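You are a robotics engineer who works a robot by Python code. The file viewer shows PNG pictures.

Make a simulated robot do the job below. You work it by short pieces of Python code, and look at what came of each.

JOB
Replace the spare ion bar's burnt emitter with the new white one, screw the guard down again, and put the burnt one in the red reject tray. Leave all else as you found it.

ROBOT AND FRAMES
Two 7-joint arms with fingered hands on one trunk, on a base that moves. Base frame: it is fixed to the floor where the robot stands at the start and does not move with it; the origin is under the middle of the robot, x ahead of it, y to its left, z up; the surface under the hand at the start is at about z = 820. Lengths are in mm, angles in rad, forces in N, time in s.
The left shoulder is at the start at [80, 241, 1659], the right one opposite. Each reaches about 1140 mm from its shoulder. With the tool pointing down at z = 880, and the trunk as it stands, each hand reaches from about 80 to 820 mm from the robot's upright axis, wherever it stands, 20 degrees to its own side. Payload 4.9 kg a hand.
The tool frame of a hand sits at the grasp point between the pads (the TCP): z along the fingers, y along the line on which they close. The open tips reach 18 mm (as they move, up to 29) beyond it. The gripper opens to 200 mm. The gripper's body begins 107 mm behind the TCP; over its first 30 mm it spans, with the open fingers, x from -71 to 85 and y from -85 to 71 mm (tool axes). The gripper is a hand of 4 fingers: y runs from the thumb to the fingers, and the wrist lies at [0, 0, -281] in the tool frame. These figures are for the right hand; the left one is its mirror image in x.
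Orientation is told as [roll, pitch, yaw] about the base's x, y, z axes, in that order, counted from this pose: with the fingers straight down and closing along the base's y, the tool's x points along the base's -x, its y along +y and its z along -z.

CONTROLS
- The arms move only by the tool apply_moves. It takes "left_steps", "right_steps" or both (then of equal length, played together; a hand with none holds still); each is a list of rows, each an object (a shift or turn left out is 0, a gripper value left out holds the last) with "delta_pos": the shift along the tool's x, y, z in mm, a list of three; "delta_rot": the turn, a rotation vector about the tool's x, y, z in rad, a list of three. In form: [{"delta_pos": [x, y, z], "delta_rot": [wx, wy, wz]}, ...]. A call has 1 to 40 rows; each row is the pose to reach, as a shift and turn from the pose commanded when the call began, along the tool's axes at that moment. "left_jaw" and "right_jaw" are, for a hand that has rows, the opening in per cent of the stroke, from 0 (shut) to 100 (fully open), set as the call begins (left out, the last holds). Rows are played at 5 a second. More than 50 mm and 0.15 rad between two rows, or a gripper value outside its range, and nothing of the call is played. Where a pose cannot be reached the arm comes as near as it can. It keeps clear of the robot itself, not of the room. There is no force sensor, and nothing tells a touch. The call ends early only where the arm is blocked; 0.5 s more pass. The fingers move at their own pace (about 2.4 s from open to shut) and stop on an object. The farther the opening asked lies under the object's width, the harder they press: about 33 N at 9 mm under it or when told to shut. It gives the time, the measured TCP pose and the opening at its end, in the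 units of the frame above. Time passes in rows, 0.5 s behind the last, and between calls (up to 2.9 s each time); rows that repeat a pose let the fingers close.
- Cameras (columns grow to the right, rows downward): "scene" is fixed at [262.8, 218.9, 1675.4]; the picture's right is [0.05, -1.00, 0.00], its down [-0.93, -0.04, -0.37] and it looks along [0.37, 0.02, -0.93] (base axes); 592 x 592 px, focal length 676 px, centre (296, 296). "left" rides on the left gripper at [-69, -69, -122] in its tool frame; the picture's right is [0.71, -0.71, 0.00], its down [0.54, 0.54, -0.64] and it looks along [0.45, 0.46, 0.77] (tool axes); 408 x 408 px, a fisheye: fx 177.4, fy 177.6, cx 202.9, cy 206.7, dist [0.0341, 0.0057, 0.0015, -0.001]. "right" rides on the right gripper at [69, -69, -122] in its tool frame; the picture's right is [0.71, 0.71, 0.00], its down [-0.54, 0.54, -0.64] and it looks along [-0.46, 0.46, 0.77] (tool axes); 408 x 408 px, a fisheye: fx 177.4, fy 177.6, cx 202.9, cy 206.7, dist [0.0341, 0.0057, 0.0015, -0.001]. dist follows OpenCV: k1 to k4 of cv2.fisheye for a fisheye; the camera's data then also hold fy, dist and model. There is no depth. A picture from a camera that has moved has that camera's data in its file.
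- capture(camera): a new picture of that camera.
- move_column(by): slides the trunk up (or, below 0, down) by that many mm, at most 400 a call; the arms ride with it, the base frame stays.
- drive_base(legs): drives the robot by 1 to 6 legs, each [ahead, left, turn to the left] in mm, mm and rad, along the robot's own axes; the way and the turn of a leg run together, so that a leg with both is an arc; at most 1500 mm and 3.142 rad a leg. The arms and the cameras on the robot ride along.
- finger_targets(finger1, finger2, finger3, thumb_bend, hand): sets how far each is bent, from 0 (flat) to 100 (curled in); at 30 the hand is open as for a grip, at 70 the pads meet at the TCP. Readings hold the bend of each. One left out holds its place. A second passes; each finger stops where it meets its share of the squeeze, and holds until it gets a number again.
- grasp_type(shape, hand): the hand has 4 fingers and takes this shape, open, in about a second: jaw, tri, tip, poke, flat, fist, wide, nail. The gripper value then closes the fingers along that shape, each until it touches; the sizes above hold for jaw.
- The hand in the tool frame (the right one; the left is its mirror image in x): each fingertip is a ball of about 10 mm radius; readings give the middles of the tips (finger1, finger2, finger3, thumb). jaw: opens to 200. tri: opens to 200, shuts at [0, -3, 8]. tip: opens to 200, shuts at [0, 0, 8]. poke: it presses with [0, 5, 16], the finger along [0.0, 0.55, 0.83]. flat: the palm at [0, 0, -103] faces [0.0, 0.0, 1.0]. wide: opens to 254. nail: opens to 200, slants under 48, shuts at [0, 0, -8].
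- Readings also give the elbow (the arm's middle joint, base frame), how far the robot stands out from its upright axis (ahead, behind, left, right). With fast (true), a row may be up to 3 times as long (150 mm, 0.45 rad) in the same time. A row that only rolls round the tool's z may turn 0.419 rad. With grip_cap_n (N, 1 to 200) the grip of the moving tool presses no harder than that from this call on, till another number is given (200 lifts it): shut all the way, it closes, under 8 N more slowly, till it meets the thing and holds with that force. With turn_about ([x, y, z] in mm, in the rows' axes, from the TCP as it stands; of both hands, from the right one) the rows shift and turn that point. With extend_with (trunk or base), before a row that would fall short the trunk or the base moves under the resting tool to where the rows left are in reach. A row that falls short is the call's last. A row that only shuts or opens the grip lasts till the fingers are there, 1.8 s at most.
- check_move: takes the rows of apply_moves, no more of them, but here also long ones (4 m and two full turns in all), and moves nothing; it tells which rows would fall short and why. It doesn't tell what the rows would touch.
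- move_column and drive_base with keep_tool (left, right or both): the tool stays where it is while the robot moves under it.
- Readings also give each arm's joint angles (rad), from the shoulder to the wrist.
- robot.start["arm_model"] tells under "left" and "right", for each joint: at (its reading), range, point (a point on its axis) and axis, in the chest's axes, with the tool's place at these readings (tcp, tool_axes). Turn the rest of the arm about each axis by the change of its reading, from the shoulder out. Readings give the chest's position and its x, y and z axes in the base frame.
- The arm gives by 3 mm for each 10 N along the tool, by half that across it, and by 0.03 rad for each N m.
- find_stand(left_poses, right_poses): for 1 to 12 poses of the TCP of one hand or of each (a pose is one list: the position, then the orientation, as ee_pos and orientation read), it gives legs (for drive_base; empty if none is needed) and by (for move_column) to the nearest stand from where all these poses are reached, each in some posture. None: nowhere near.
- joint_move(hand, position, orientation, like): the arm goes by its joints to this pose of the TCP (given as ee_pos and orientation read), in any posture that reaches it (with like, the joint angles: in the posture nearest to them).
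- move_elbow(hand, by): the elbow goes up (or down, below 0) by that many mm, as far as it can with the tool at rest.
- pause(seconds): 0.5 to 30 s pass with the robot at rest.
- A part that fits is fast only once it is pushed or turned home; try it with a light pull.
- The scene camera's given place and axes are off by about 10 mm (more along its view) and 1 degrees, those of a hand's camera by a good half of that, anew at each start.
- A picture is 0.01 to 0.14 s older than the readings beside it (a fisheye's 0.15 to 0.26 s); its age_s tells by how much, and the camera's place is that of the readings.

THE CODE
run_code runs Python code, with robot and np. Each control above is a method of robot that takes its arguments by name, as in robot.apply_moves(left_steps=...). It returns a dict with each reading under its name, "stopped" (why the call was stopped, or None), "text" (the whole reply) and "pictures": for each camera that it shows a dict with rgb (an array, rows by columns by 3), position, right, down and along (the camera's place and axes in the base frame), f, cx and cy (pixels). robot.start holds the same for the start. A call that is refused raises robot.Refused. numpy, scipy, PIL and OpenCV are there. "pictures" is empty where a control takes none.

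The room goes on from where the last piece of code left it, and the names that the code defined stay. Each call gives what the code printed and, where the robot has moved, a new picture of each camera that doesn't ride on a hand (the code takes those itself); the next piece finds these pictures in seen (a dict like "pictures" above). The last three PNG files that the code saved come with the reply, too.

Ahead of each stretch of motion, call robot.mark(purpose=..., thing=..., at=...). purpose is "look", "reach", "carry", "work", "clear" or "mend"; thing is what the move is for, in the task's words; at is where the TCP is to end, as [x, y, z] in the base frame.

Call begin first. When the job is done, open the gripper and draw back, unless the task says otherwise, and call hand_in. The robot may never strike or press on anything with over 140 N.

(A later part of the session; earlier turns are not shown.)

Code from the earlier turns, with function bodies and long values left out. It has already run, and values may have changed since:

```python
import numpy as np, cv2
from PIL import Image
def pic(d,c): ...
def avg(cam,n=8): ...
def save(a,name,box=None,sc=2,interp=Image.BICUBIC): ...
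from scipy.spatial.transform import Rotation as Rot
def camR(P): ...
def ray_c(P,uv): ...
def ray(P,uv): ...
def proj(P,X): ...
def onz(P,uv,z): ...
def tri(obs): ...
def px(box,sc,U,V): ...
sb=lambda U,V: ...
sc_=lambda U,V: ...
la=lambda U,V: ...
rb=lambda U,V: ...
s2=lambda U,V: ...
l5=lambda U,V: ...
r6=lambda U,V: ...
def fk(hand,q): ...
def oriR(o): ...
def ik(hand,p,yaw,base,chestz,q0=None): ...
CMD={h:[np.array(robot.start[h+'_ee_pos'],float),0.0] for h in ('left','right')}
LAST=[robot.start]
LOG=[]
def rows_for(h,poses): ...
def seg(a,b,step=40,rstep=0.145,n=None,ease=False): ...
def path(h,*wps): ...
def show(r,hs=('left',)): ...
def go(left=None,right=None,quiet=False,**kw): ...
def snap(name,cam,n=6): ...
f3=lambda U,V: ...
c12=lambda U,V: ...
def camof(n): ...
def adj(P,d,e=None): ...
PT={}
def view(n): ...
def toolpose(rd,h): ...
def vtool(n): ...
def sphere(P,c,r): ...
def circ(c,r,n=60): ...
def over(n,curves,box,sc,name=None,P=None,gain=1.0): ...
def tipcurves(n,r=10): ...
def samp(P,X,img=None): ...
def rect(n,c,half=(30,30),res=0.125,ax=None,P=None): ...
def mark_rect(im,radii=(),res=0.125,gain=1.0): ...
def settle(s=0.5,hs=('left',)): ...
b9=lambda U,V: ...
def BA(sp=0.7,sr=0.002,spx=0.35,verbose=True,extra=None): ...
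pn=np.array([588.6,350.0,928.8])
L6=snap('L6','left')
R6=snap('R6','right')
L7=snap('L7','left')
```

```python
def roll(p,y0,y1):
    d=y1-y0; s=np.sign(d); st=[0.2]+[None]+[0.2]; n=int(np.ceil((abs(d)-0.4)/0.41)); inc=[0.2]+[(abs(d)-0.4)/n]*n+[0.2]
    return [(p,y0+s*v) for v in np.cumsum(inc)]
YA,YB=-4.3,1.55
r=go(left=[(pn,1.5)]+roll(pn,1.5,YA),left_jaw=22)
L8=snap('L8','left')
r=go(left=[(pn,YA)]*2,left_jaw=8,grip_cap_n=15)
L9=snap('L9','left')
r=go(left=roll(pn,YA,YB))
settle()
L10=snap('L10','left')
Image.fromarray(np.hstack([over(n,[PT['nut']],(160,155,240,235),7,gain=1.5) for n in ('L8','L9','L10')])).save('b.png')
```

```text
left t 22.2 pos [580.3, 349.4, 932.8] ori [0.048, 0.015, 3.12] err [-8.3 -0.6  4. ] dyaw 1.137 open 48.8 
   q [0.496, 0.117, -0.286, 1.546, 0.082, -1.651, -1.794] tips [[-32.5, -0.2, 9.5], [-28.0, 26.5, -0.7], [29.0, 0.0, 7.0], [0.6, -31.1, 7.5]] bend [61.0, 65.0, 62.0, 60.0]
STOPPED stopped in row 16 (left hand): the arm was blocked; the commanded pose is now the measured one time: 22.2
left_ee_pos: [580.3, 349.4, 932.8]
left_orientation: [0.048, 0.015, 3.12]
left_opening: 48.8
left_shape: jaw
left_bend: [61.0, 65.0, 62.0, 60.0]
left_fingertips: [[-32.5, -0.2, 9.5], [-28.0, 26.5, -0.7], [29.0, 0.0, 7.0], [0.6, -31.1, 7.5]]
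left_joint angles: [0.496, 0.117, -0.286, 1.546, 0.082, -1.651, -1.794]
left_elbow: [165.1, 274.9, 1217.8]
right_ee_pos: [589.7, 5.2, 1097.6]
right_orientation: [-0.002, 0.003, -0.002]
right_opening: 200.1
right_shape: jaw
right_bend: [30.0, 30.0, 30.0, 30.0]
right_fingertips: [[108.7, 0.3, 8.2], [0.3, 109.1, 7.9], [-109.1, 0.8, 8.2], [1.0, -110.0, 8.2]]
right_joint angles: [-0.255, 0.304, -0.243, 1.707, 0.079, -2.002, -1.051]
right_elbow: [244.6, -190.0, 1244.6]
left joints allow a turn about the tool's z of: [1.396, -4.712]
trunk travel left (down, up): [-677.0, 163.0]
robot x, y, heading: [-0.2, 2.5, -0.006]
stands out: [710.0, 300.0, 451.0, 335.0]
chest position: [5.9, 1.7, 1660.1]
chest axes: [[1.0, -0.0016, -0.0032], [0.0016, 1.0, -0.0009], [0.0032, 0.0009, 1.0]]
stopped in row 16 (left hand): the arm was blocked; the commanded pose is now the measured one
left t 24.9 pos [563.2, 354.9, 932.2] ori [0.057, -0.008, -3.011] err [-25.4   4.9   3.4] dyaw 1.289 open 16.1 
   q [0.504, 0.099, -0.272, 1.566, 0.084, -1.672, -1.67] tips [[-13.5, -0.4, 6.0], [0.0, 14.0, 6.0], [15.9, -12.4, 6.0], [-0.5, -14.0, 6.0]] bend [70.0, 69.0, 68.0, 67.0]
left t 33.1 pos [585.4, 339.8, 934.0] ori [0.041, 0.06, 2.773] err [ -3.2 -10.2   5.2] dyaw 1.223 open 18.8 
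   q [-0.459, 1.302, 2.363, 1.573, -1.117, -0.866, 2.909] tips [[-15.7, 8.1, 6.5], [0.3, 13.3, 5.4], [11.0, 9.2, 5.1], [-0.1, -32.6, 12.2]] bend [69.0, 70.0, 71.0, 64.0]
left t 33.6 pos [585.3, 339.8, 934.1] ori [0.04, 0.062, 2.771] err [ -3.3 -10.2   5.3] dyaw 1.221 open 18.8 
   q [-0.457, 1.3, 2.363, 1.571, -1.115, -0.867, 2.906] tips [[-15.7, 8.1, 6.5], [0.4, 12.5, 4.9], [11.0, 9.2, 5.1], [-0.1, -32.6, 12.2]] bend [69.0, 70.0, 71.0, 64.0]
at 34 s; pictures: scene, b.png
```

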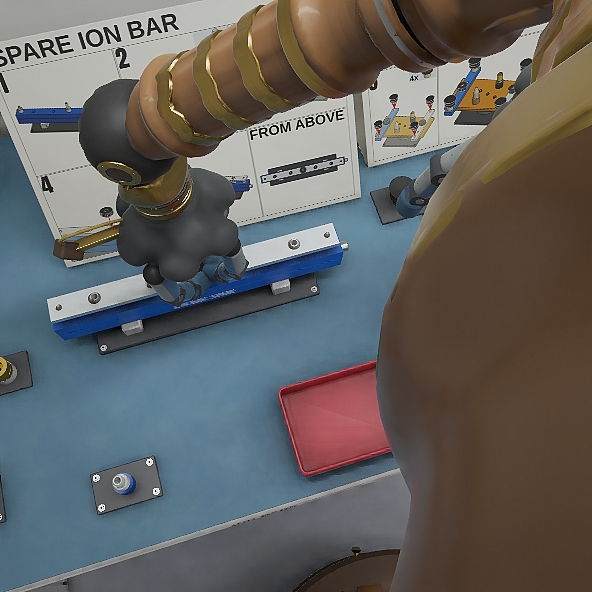

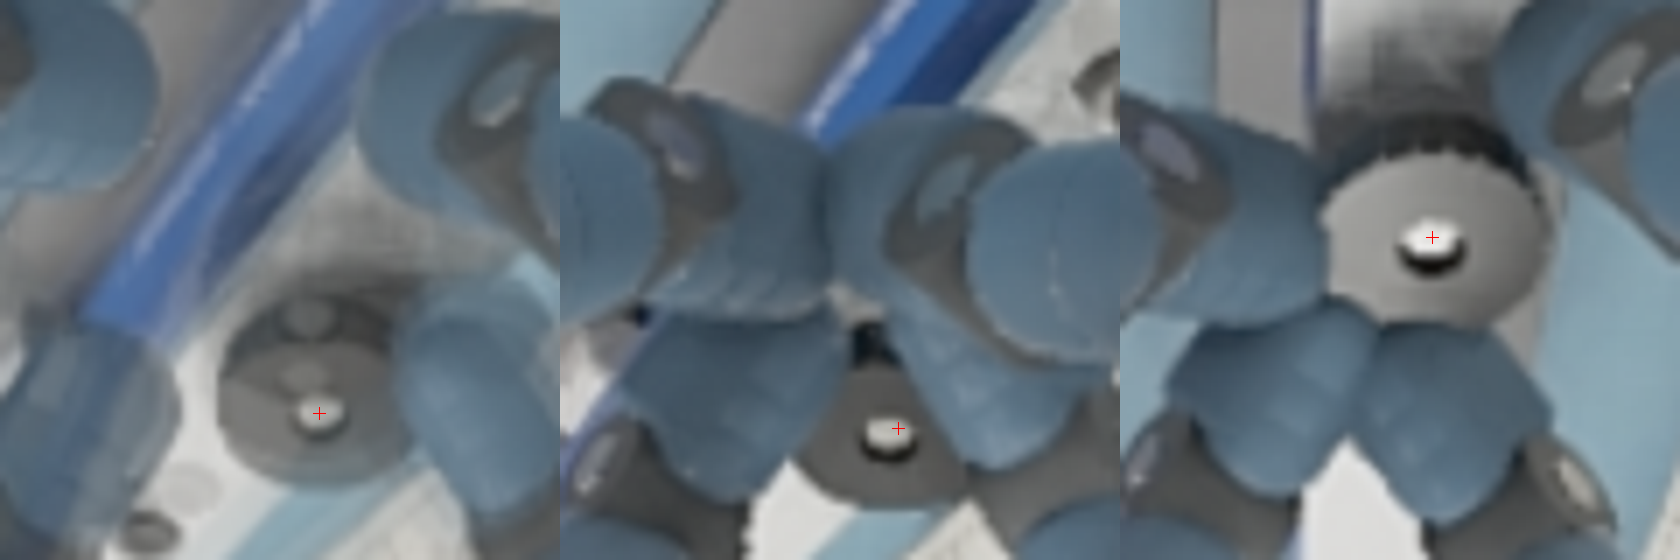

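```python
for r in LOG[-2:]: print(r['text'],'\n')
Image.fromarray(np.hstack([over(n,[],(0,0,408,408),2.2,gain=1.2) for n in ('L8','L9')])).save('b.png')
L10=snap('L10','left'); S10=snap('S10','scene')
over('L10',[PT[k] for k in ('nut','e1','e2','e3','e4','pinR','pinL')],(0,0,408,408),3,'a.png',gain=1.2)
Image.fromarray(np.vstack([over(n,[],(30,200,370,370),4) for n in ('S0','S10')])).save('c.png')
```

```text
time: 24.9
left_ee_pos: [563.2, 354.9, 932.2]
left_orientation: [0.057, -0.008, -3.011]
left_opening: 16.1
left_shape: jaw
left_bend: [70.0, 69.0, 68.0, 67.0]
left_fingertips: [[-13.5, -0.4, 6.0], [0.0, 14.0, 6.0], [15.9, -12.4, 6.0], [-0.5, -14.0, 6.0]]
left_joint angles: [0.504, 0.099, -0.272, 1.566, 0.084, -1.672, -1.67]
left_elbow: [157.5, 271.2, 1220.3]
right_ee_pos: [586.2, 7.8, 1099.4]
right_orientation: [-0.003, 0.002, 0.003]
right_opening: 200.1
right_shape: jaw
right_bend: [30.0, 30.0, 30.0, 30.0]
right_fingertips: [[108.7, 0.3, 8.2], [0.3, 109.1, 7.9], [-109.1, 0.8, 8.2], [1.0, -110.0, 8.2]]
right_joint angles: [-0.255, 0.3, -0.244, 1.717, 0.079, -2.007, -1.051]
right_elbow: [241.5, -189.9, 1244.8]
left joints allow a turn about the tool's z of: [1.396, -4.712]
trunk travel left (down, up): [-677.0, 163.0]
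robot x, y, heading: [-5.7, 1.5, -0.0]
stands out: [707.0, 300.0, 445.0, 333.0]
chest position: [4.2, 3.3, 1659.2]
chest axes: [[1.0, 0.0041, -0.0031], [-0.0041, 1.0, -0.0017], [0.0031, 0.0017, 1.0]] 

time: 33.1
left_ee_pos: [585.4, 339.8, 934.0]
left_orientation: [0.041, 0.06, 2.773]
left_opening: 18.8
left_shape: jaw
left_bend: [69.0, 70.0, 71.0, 64.0]
left_fingertips: [[-15.7, 8.1, 6.5], [0.3, 13.3, 5.4], [11.0, 9.2, 5.1], [-0.1, -32.6, 12.2]]
left_joint angles: [-0.459, 1.302, 2.363, 1.573, -1.117, -0.866, 2.909]
left_elbow: [472.9, 80.6, 1512.7]
right_ee_pos: [588.4, 5.3, 1096.2]
right_orientation: [-0.001, 0.003, 0.003]
right_opening: 200.1
right_shape: jaw
right_bend: [30.0, 30.0, 30.0, 30.0]
right_fingertips: [[108.7, 0.3, 8.2], [0.3, 109.1, 7.9], [-109.1, 0.8, 8.2], [1.0, -110.0, 8.2]]
right_joint angles: [-0.257, 0.293, -0.246, 1.73, 0.075, -2.009, -1.047]
right_elbow: [238.0, -188.0, 1241.9]
left joints allow a turn about the tool's z of: [6.283, 0.0]
trunk travel left (down, up): [-677.0, 163.0]
robot x, y, heading: [-5.4, 1.4, -0.0]
stands out: [709.0, 300.0, 465.0, 338.0]
chest position: [12.5, -1.4, 1660.5]
chest axes: [[1.0, 0.0031, -0.0078], [-0.0031, 1.0, 0.0008], [0.0078, -0.0008, 1.0]]
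at 34 s; pictures: b.png, a.png, c.png
```

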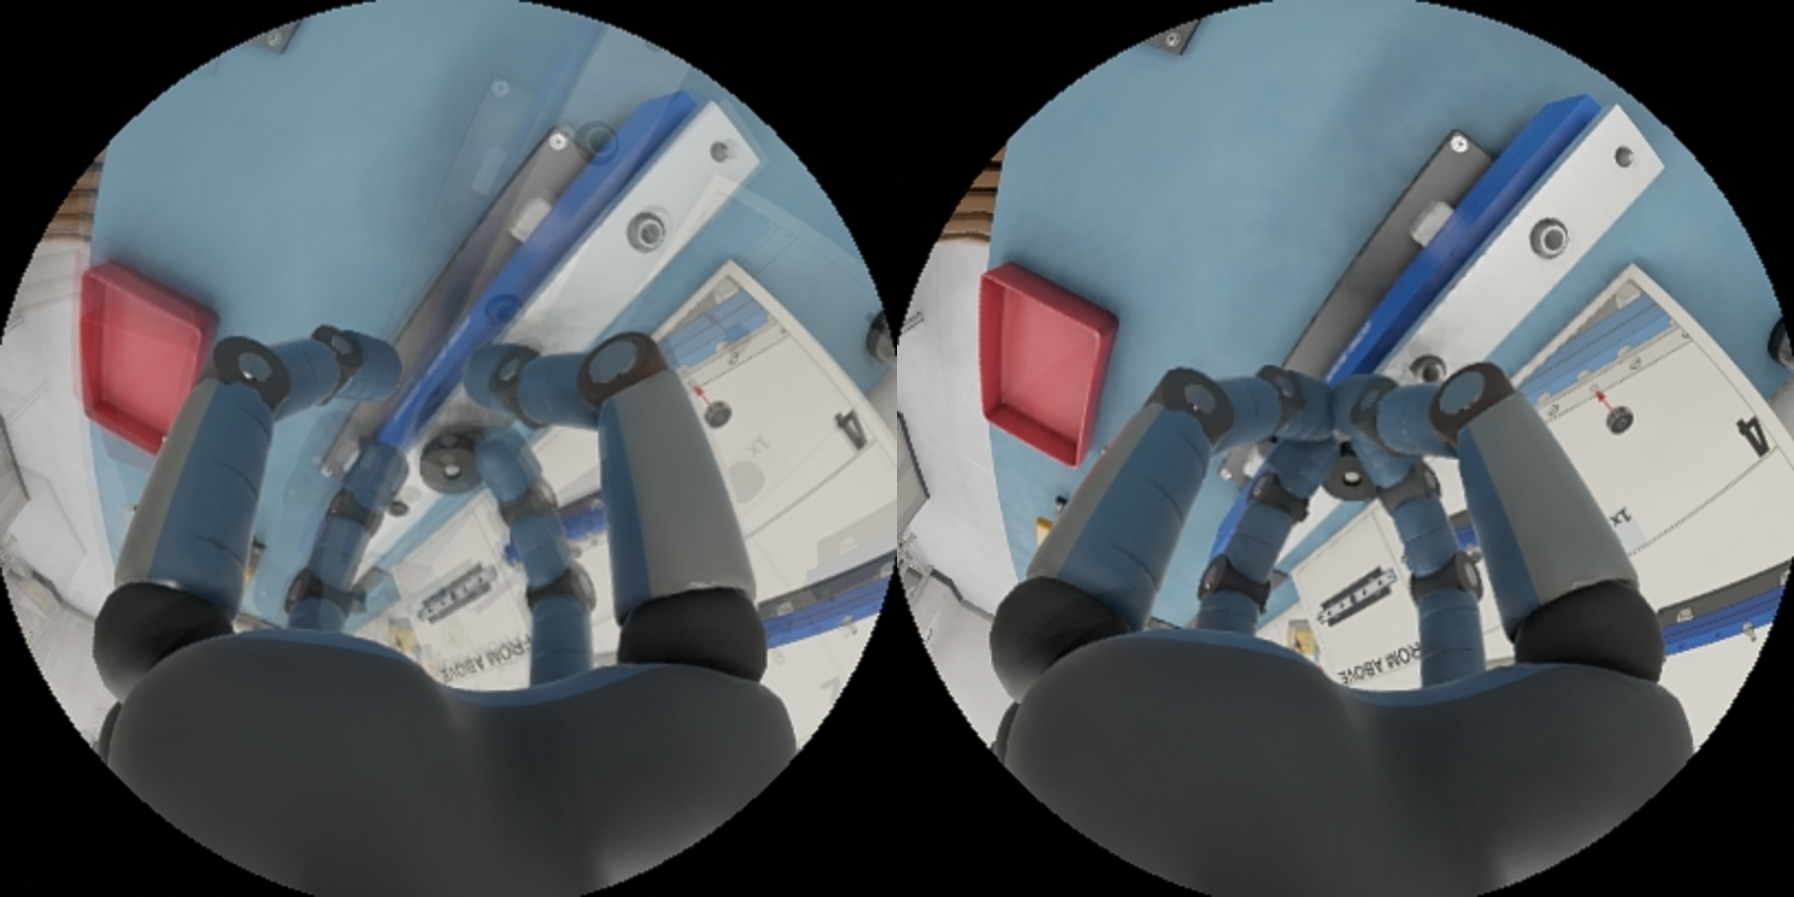

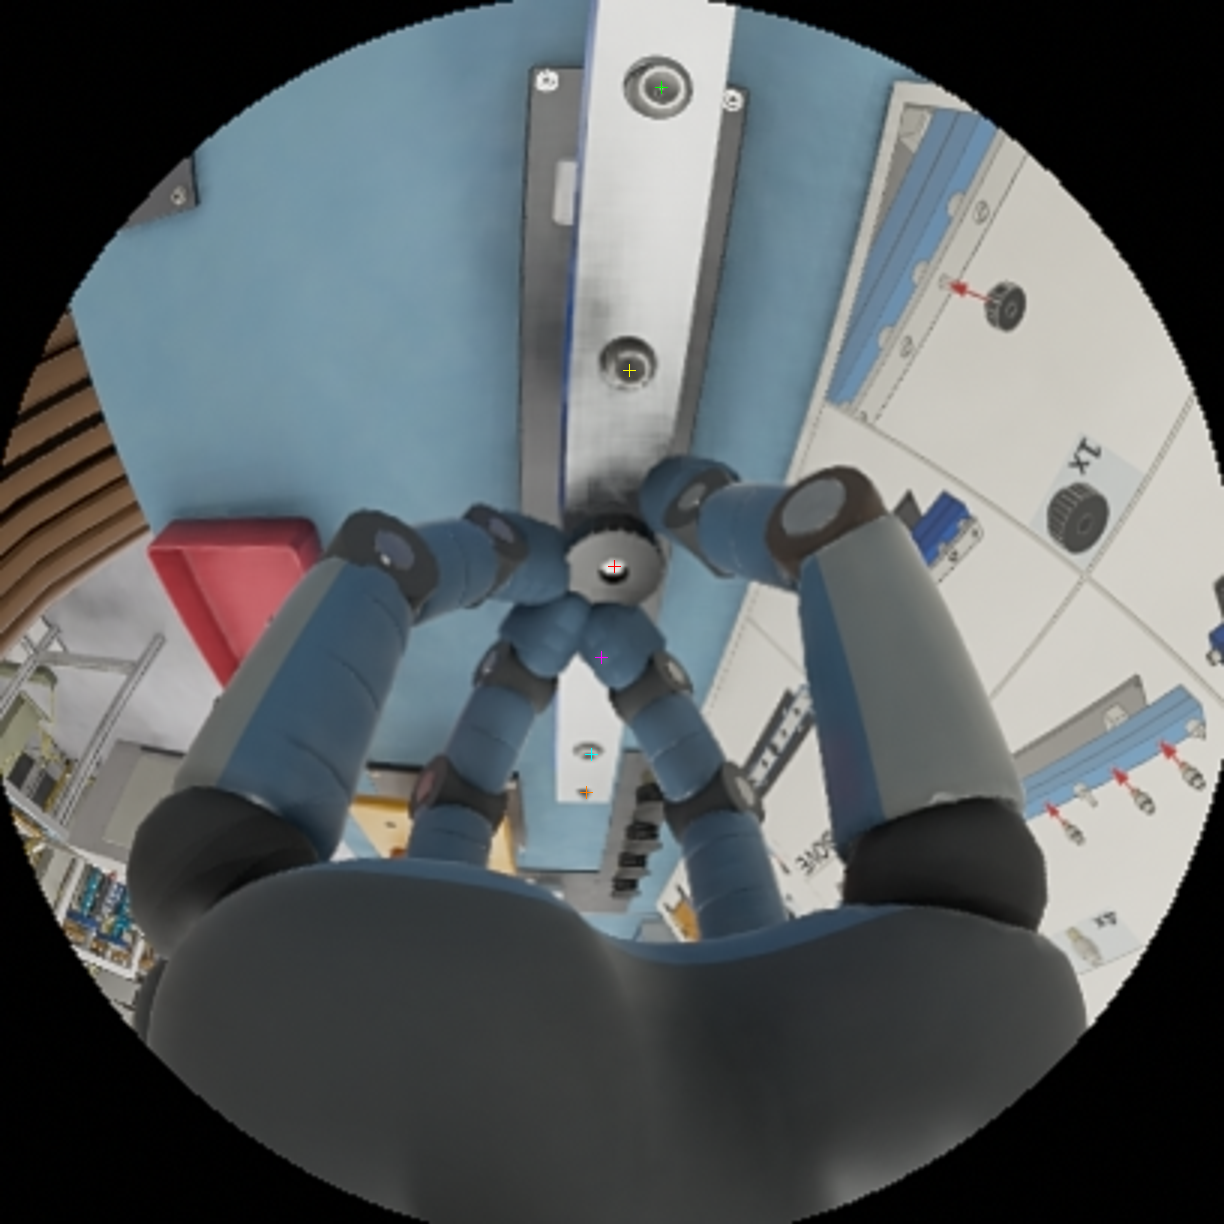

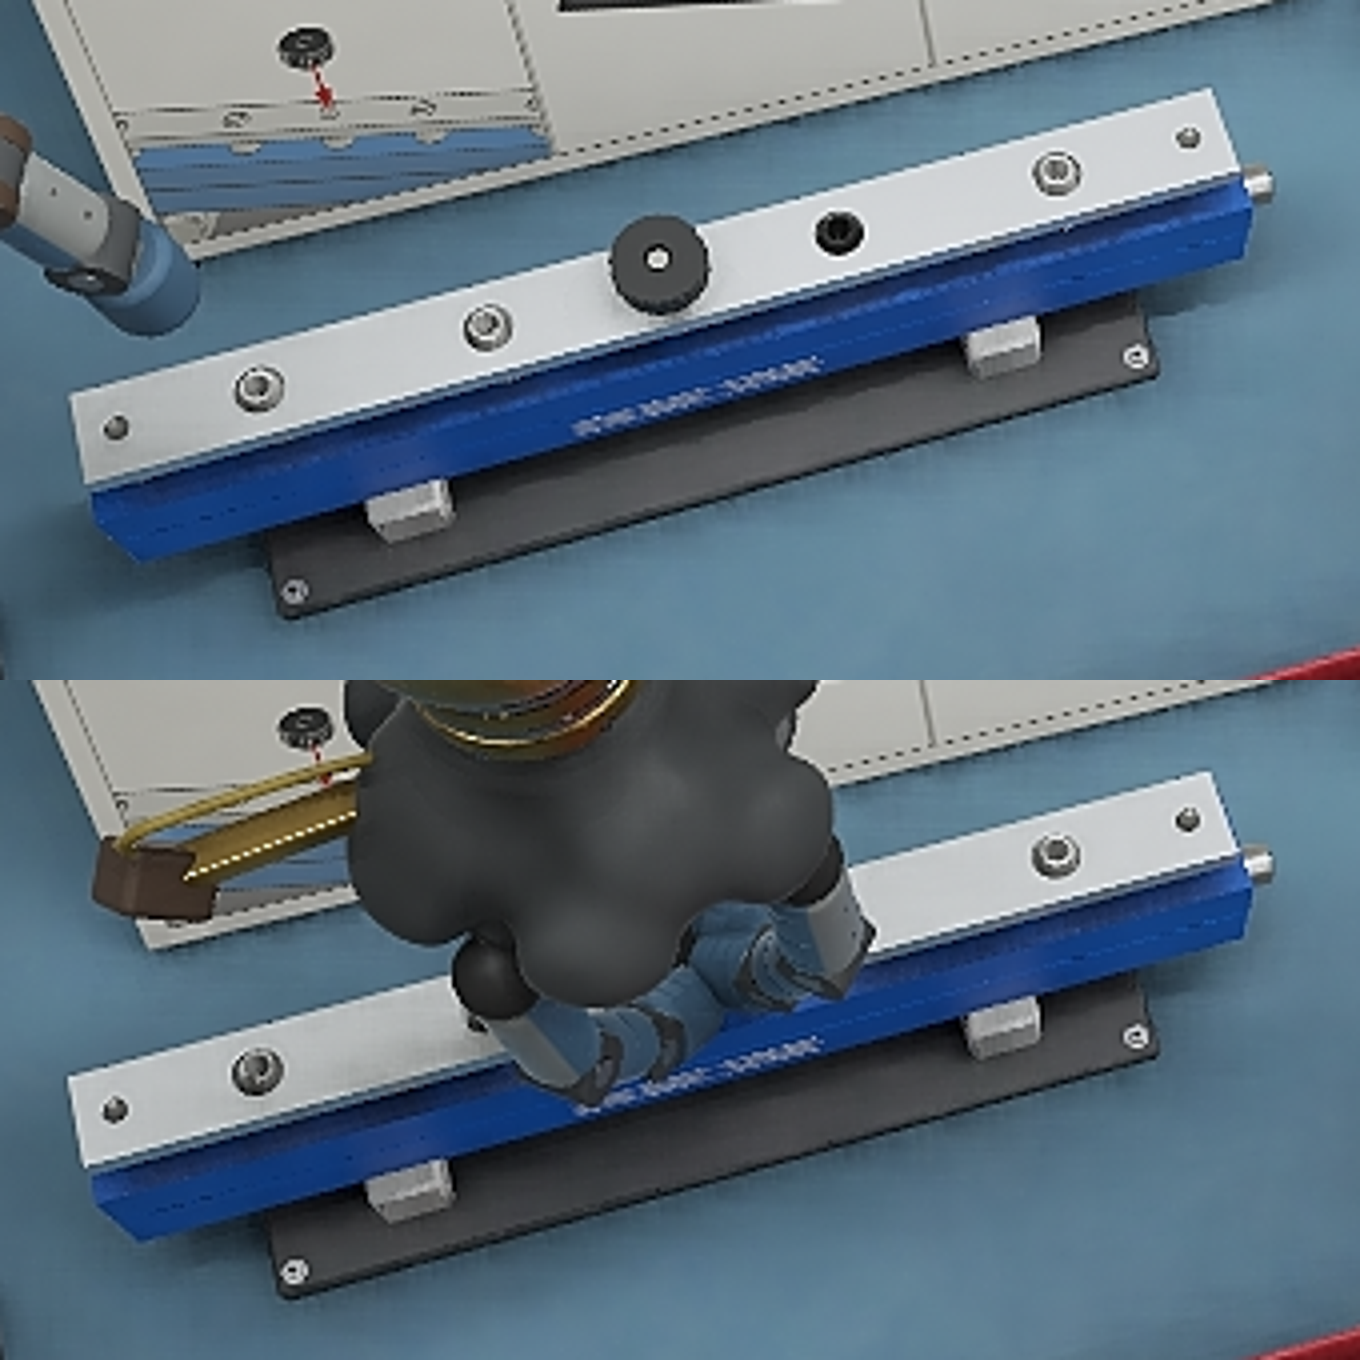

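```python
class Halt(Exception): pass
_go=go
def go(*a,**k):
    r=_go(*a,**k)
    if r['stopped']: raise Halt(r['stopped'])
    return r
robot.mark(purpose='mend',thing='thumb nut of the guard',at=[585,345,968])
z3=[0.,0.,0.]
r=robot.apply_moves(left_steps=[{'delta_pos':[0,0,-1.],'delta_rot':z3},{'delta_pos':[0,0,-2.],'delta_rot':z3},{'delta_pos':[0,0,-4.],'delta_rot':z3},{'delta_pos':[0,0,-16.],'delta_rot':z3},{'delta_pos':[0,0,-34.],'delta_rot':z3}],left_jaw=35)
LAST[0]=r; print(r['text'])
r=settle()
L11=snap('L11','left'); over('L11',[PT[k] for k in ('nut','e1','e2','e3','e4','pinR','pinL')],(0,0,408,408),3,'a.png',gain=1.2)
```

```text
time: 35.2
left_ee_pos: [563.5, 350.7, 963.5]
left_orientation: [0.06, 0.01, 2.835]
left_opening: 70.9
left_shape: jaw
left_bend: [56.0, 56.0, 56.0, 56.0]
left_fingertips: [[-44.9, -0.3, 8.8], [-1.0, 44.6, 7.7], [45.2, 0.4, 8.1], [-0.6, -45.2, 8.0]]
left_joint angles: [-0.45, 1.354, 2.354, 1.641, -1.201, -0.892, 2.974]
left_elbow: [480.4, 79.3, 1536.0]
right_ee_pos: [587.7, 7.5, 1097.9]
right_orientation: [-0.003, 0.002, 0.003]
right_opening: 200.1
right_shape: jaw
right_bend: [30.0, 30.0, 30.0, 30.0]
right_fingertips: [[108.7, 0.3, 8.2], [0.3, 109.1, 7.9], [-109.1, 0.8, 8.2], [1.0, -110.0, 8.2]]
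right_joint angles: [-0.255, 0.298, -0.244, 1.719, 0.077, -2.007, -1.049]
right_elbow: [240.2, -186.9, 1245.7]
left joints allow a turn about the tool's z of: [6.283, 0.0]
trunk travel left (down, up): [-677.0, 163.0]
robot x, y, heading: [-5.7, 1.4, -0.0]
stands out: [708.0, 300.0, 473.0, 335.0]
chest position: [6.1, 1.3, 1659.8]
chest axes: [[1.0, 0.0041, -0.0046], [-0.0041, 1.0, -0.0007], [0.0046, 0.0007, 1.0]]
left t 35.7 pos [563.8, 352.2, 964.0] ori [0.06, 0.01, 2.835] err [-24.8   2.2  35.2] dyaw 1.285 open 70.5 
   q [-0.45, 1.354, 2.354, 1.641, -1.203, -0.892, 2.976] tips [[-44.9, -0.3, 8.8], [-1.0, 44.6, 7.7], [45.2, 0.4, 8.1], [-0.6, -45.2, 8.0]] bend [56.0, 56.0, 56.0, 56.0]
at 36 s; pictures: scene, a.png
```

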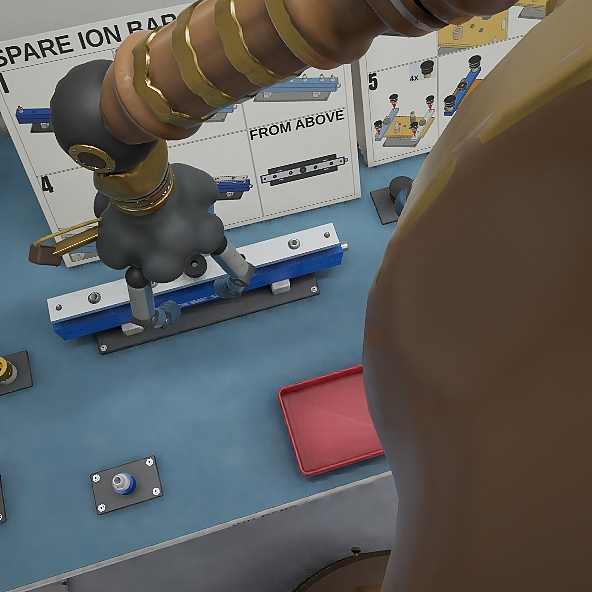

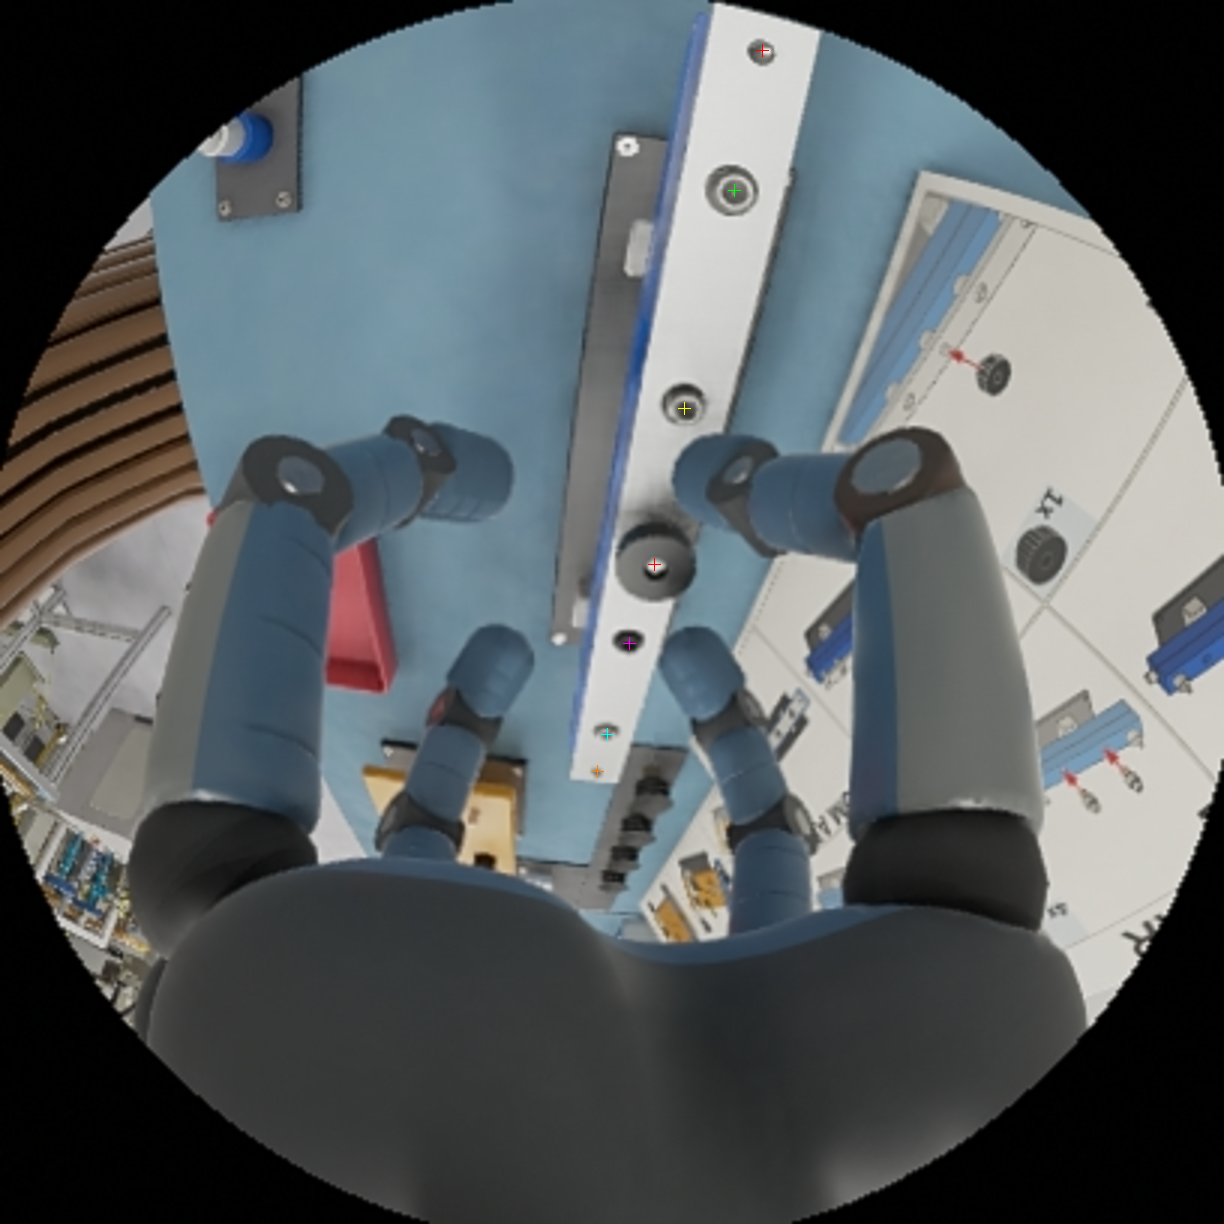

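```python
from scipy.spatial.transform import Slerp
p0=np.array([563.6,351.5,963.8]); R0m=oriR([0.060,0.010,2.835])
p1=np.array([588.6,348.2,962.]); y1=1.25; R1m=oriR([0,0,y1])
rv=Rot.from_matrix(R0m.T@R1m).as_rotvec(); n=11
rows=[{'delta_pos':(R0m.T@(p1-p0)*i/n).tolist(),'delta_rot':(rv*i/n).tolist()} for i in range(1,n+1)]
robot.mark(purpose='mend',thing='thumb nut of the guard',at=p1.tolist())
r=robot.apply_moves(left_steps=rows,left_jaw=25); LAST[0]=r; CMD['left']=[p1,y1]; show(r); print(r['left_elbow'])
if not r['stopped']:
    r=robot.move_elbow(hand='left',by=float(1225-r['left_elbow'][2])); LAST[0]=r; print(r['text'])
```

```text
left t 39.0 pos [587.5, 350.1, 961.3] ori [-0.004, 0.001, 1.249] err [-1.1  1.9 -0.7] dyaw -0.001 open 50.2 
   q [-0.634, 1.157, 2.135, 1.592, -1.072, -1.066, 1.604] tips [[-33.9, 0.7, 7.5], [0.7, 33.7, 8.2], [34.5, 0.1, 8.4], [0.2, -35.2, 7.5]] bend [60.0, 60.0, 60.0, 60.0]
[422.1, 36.6, 1460.1]
time: 42.2
left_ee_pos: [588.0, 351.9, 961.2]
left_orientation: [-0.001, -0.002, 1.249]
left_opening: 50.3
left_shape: jaw
left_bend: [60.0, 60.0, 60.0, 60.0]
left_fingertips: [[-33.9, 0.7, 7.5], [0.7, 33.7, 8.2], [34.5, 0.1, 8.4], [0.2, -35.2, 7.5]]
left_joint angles: [-0.675, 0.243, 1.072, 1.588, -0.213, -1.698, 2.405]
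left_elbow: [200.4, 192.2, 1229.4]
right_ee_pos: [587.2, 7.9, 1098.1]
right_orientation: [-0.003, 0.002, 0.003]
right_opening: 200.1
right_shape: jaw
right_bend: [30.0, 30.0, 30.0, 30.0]
right_fingertips: [[108.7, 0.3, 8.2], [0.3, 109.1, 7.9], [-109.1, 0.8, 8.2], [1.0, -110.0, 8.2]]
right_joint angles: [-0.255, 0.3, -0.244, 1.717, 0.077, -2.007, -1.049]
right_elbow: [241.2, -188.1, 1243.4]
trunk travel left (down, up): [-677.0, 163.0]
robot x, y, heading: [-5.7, 1.5, -0.0]
stands out: [708.0, 300.0, 434.0, 335.0]
chest position: [5.7, 1.7, 1658.8]
chest axes: [[1.0, 0.0039, -0.0035], [-0.0039, 1.0, -0.001], [0.0035, 0.0011, 1.0]]
at 42 s; pictures: scene
```

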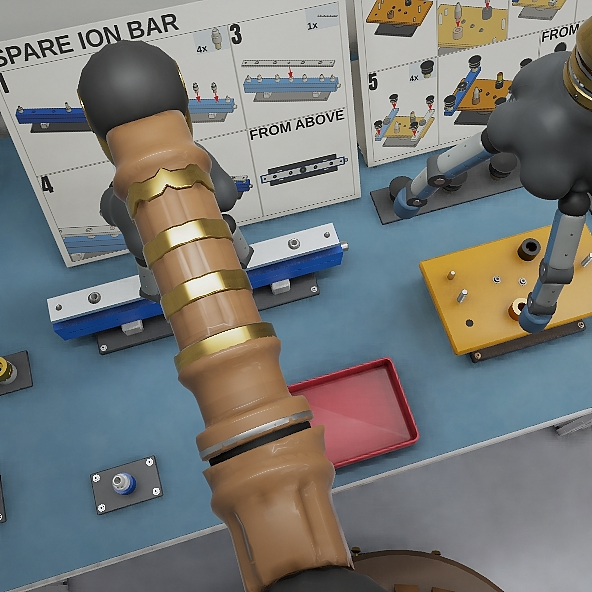

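```python
L12=snap('L12','left')
robot.mark(purpose='reach',thing='thumb nut of the guard',at=[588.6,348.2,932])
YA=-4.05
r=go(left=roll(CMD['left'][0],1.25,YA))
settle(); L13=snap('L13','left')
over('L12',[PT[k] for k in ('nut','e1','e2','e3','e4','pinR','pinL')],(0,0,408,408),3,'b.png',gain=1.2)
over('L13',[PT[k] for k in ('nut','e1','e2','e3','e4','pinR','pinL')],(0,0,408,408),3,'a.png',gain=1.2)
```

```text
left t 45.7 pos [588.1, 351.6, 961.6] ori [0.0, 0.004, 2.234] err [-0.5  3.4 -0.4] dyaw 0.001 open 50.3 
   q [-0.129, 0.145, 0.386, 1.59, -0.052, -1.717, -2.745] tips [[-33.9, 0.7, 7.5], [0.7, 33.7, 8.2], [34.5, 0.1, 8.4], [0.2, -35.2, 7.5]] bend [60.0, 60.0, 60.0, 60.0]
left t 46.2 pos [588.1, 351.4, 961.3] ori [-0.004, -0.002, 2.233] err [-0.5  3.2 -0.7] dyaw -0.0 open 50.3 
   q [-0.131, 0.145, 0.386, 1.59, -0.056, -1.717, -2.742] tips [[-33.9, 0.7, 7.5], [0.7, 33.7, 8.2], [34.5, 0.1, 8.4], [0.2, -35.2, 7.5]] bend [60.0, 60.0, 60.0, 60.0]
at 46 s; pictures: scene, b.png, a.png
```

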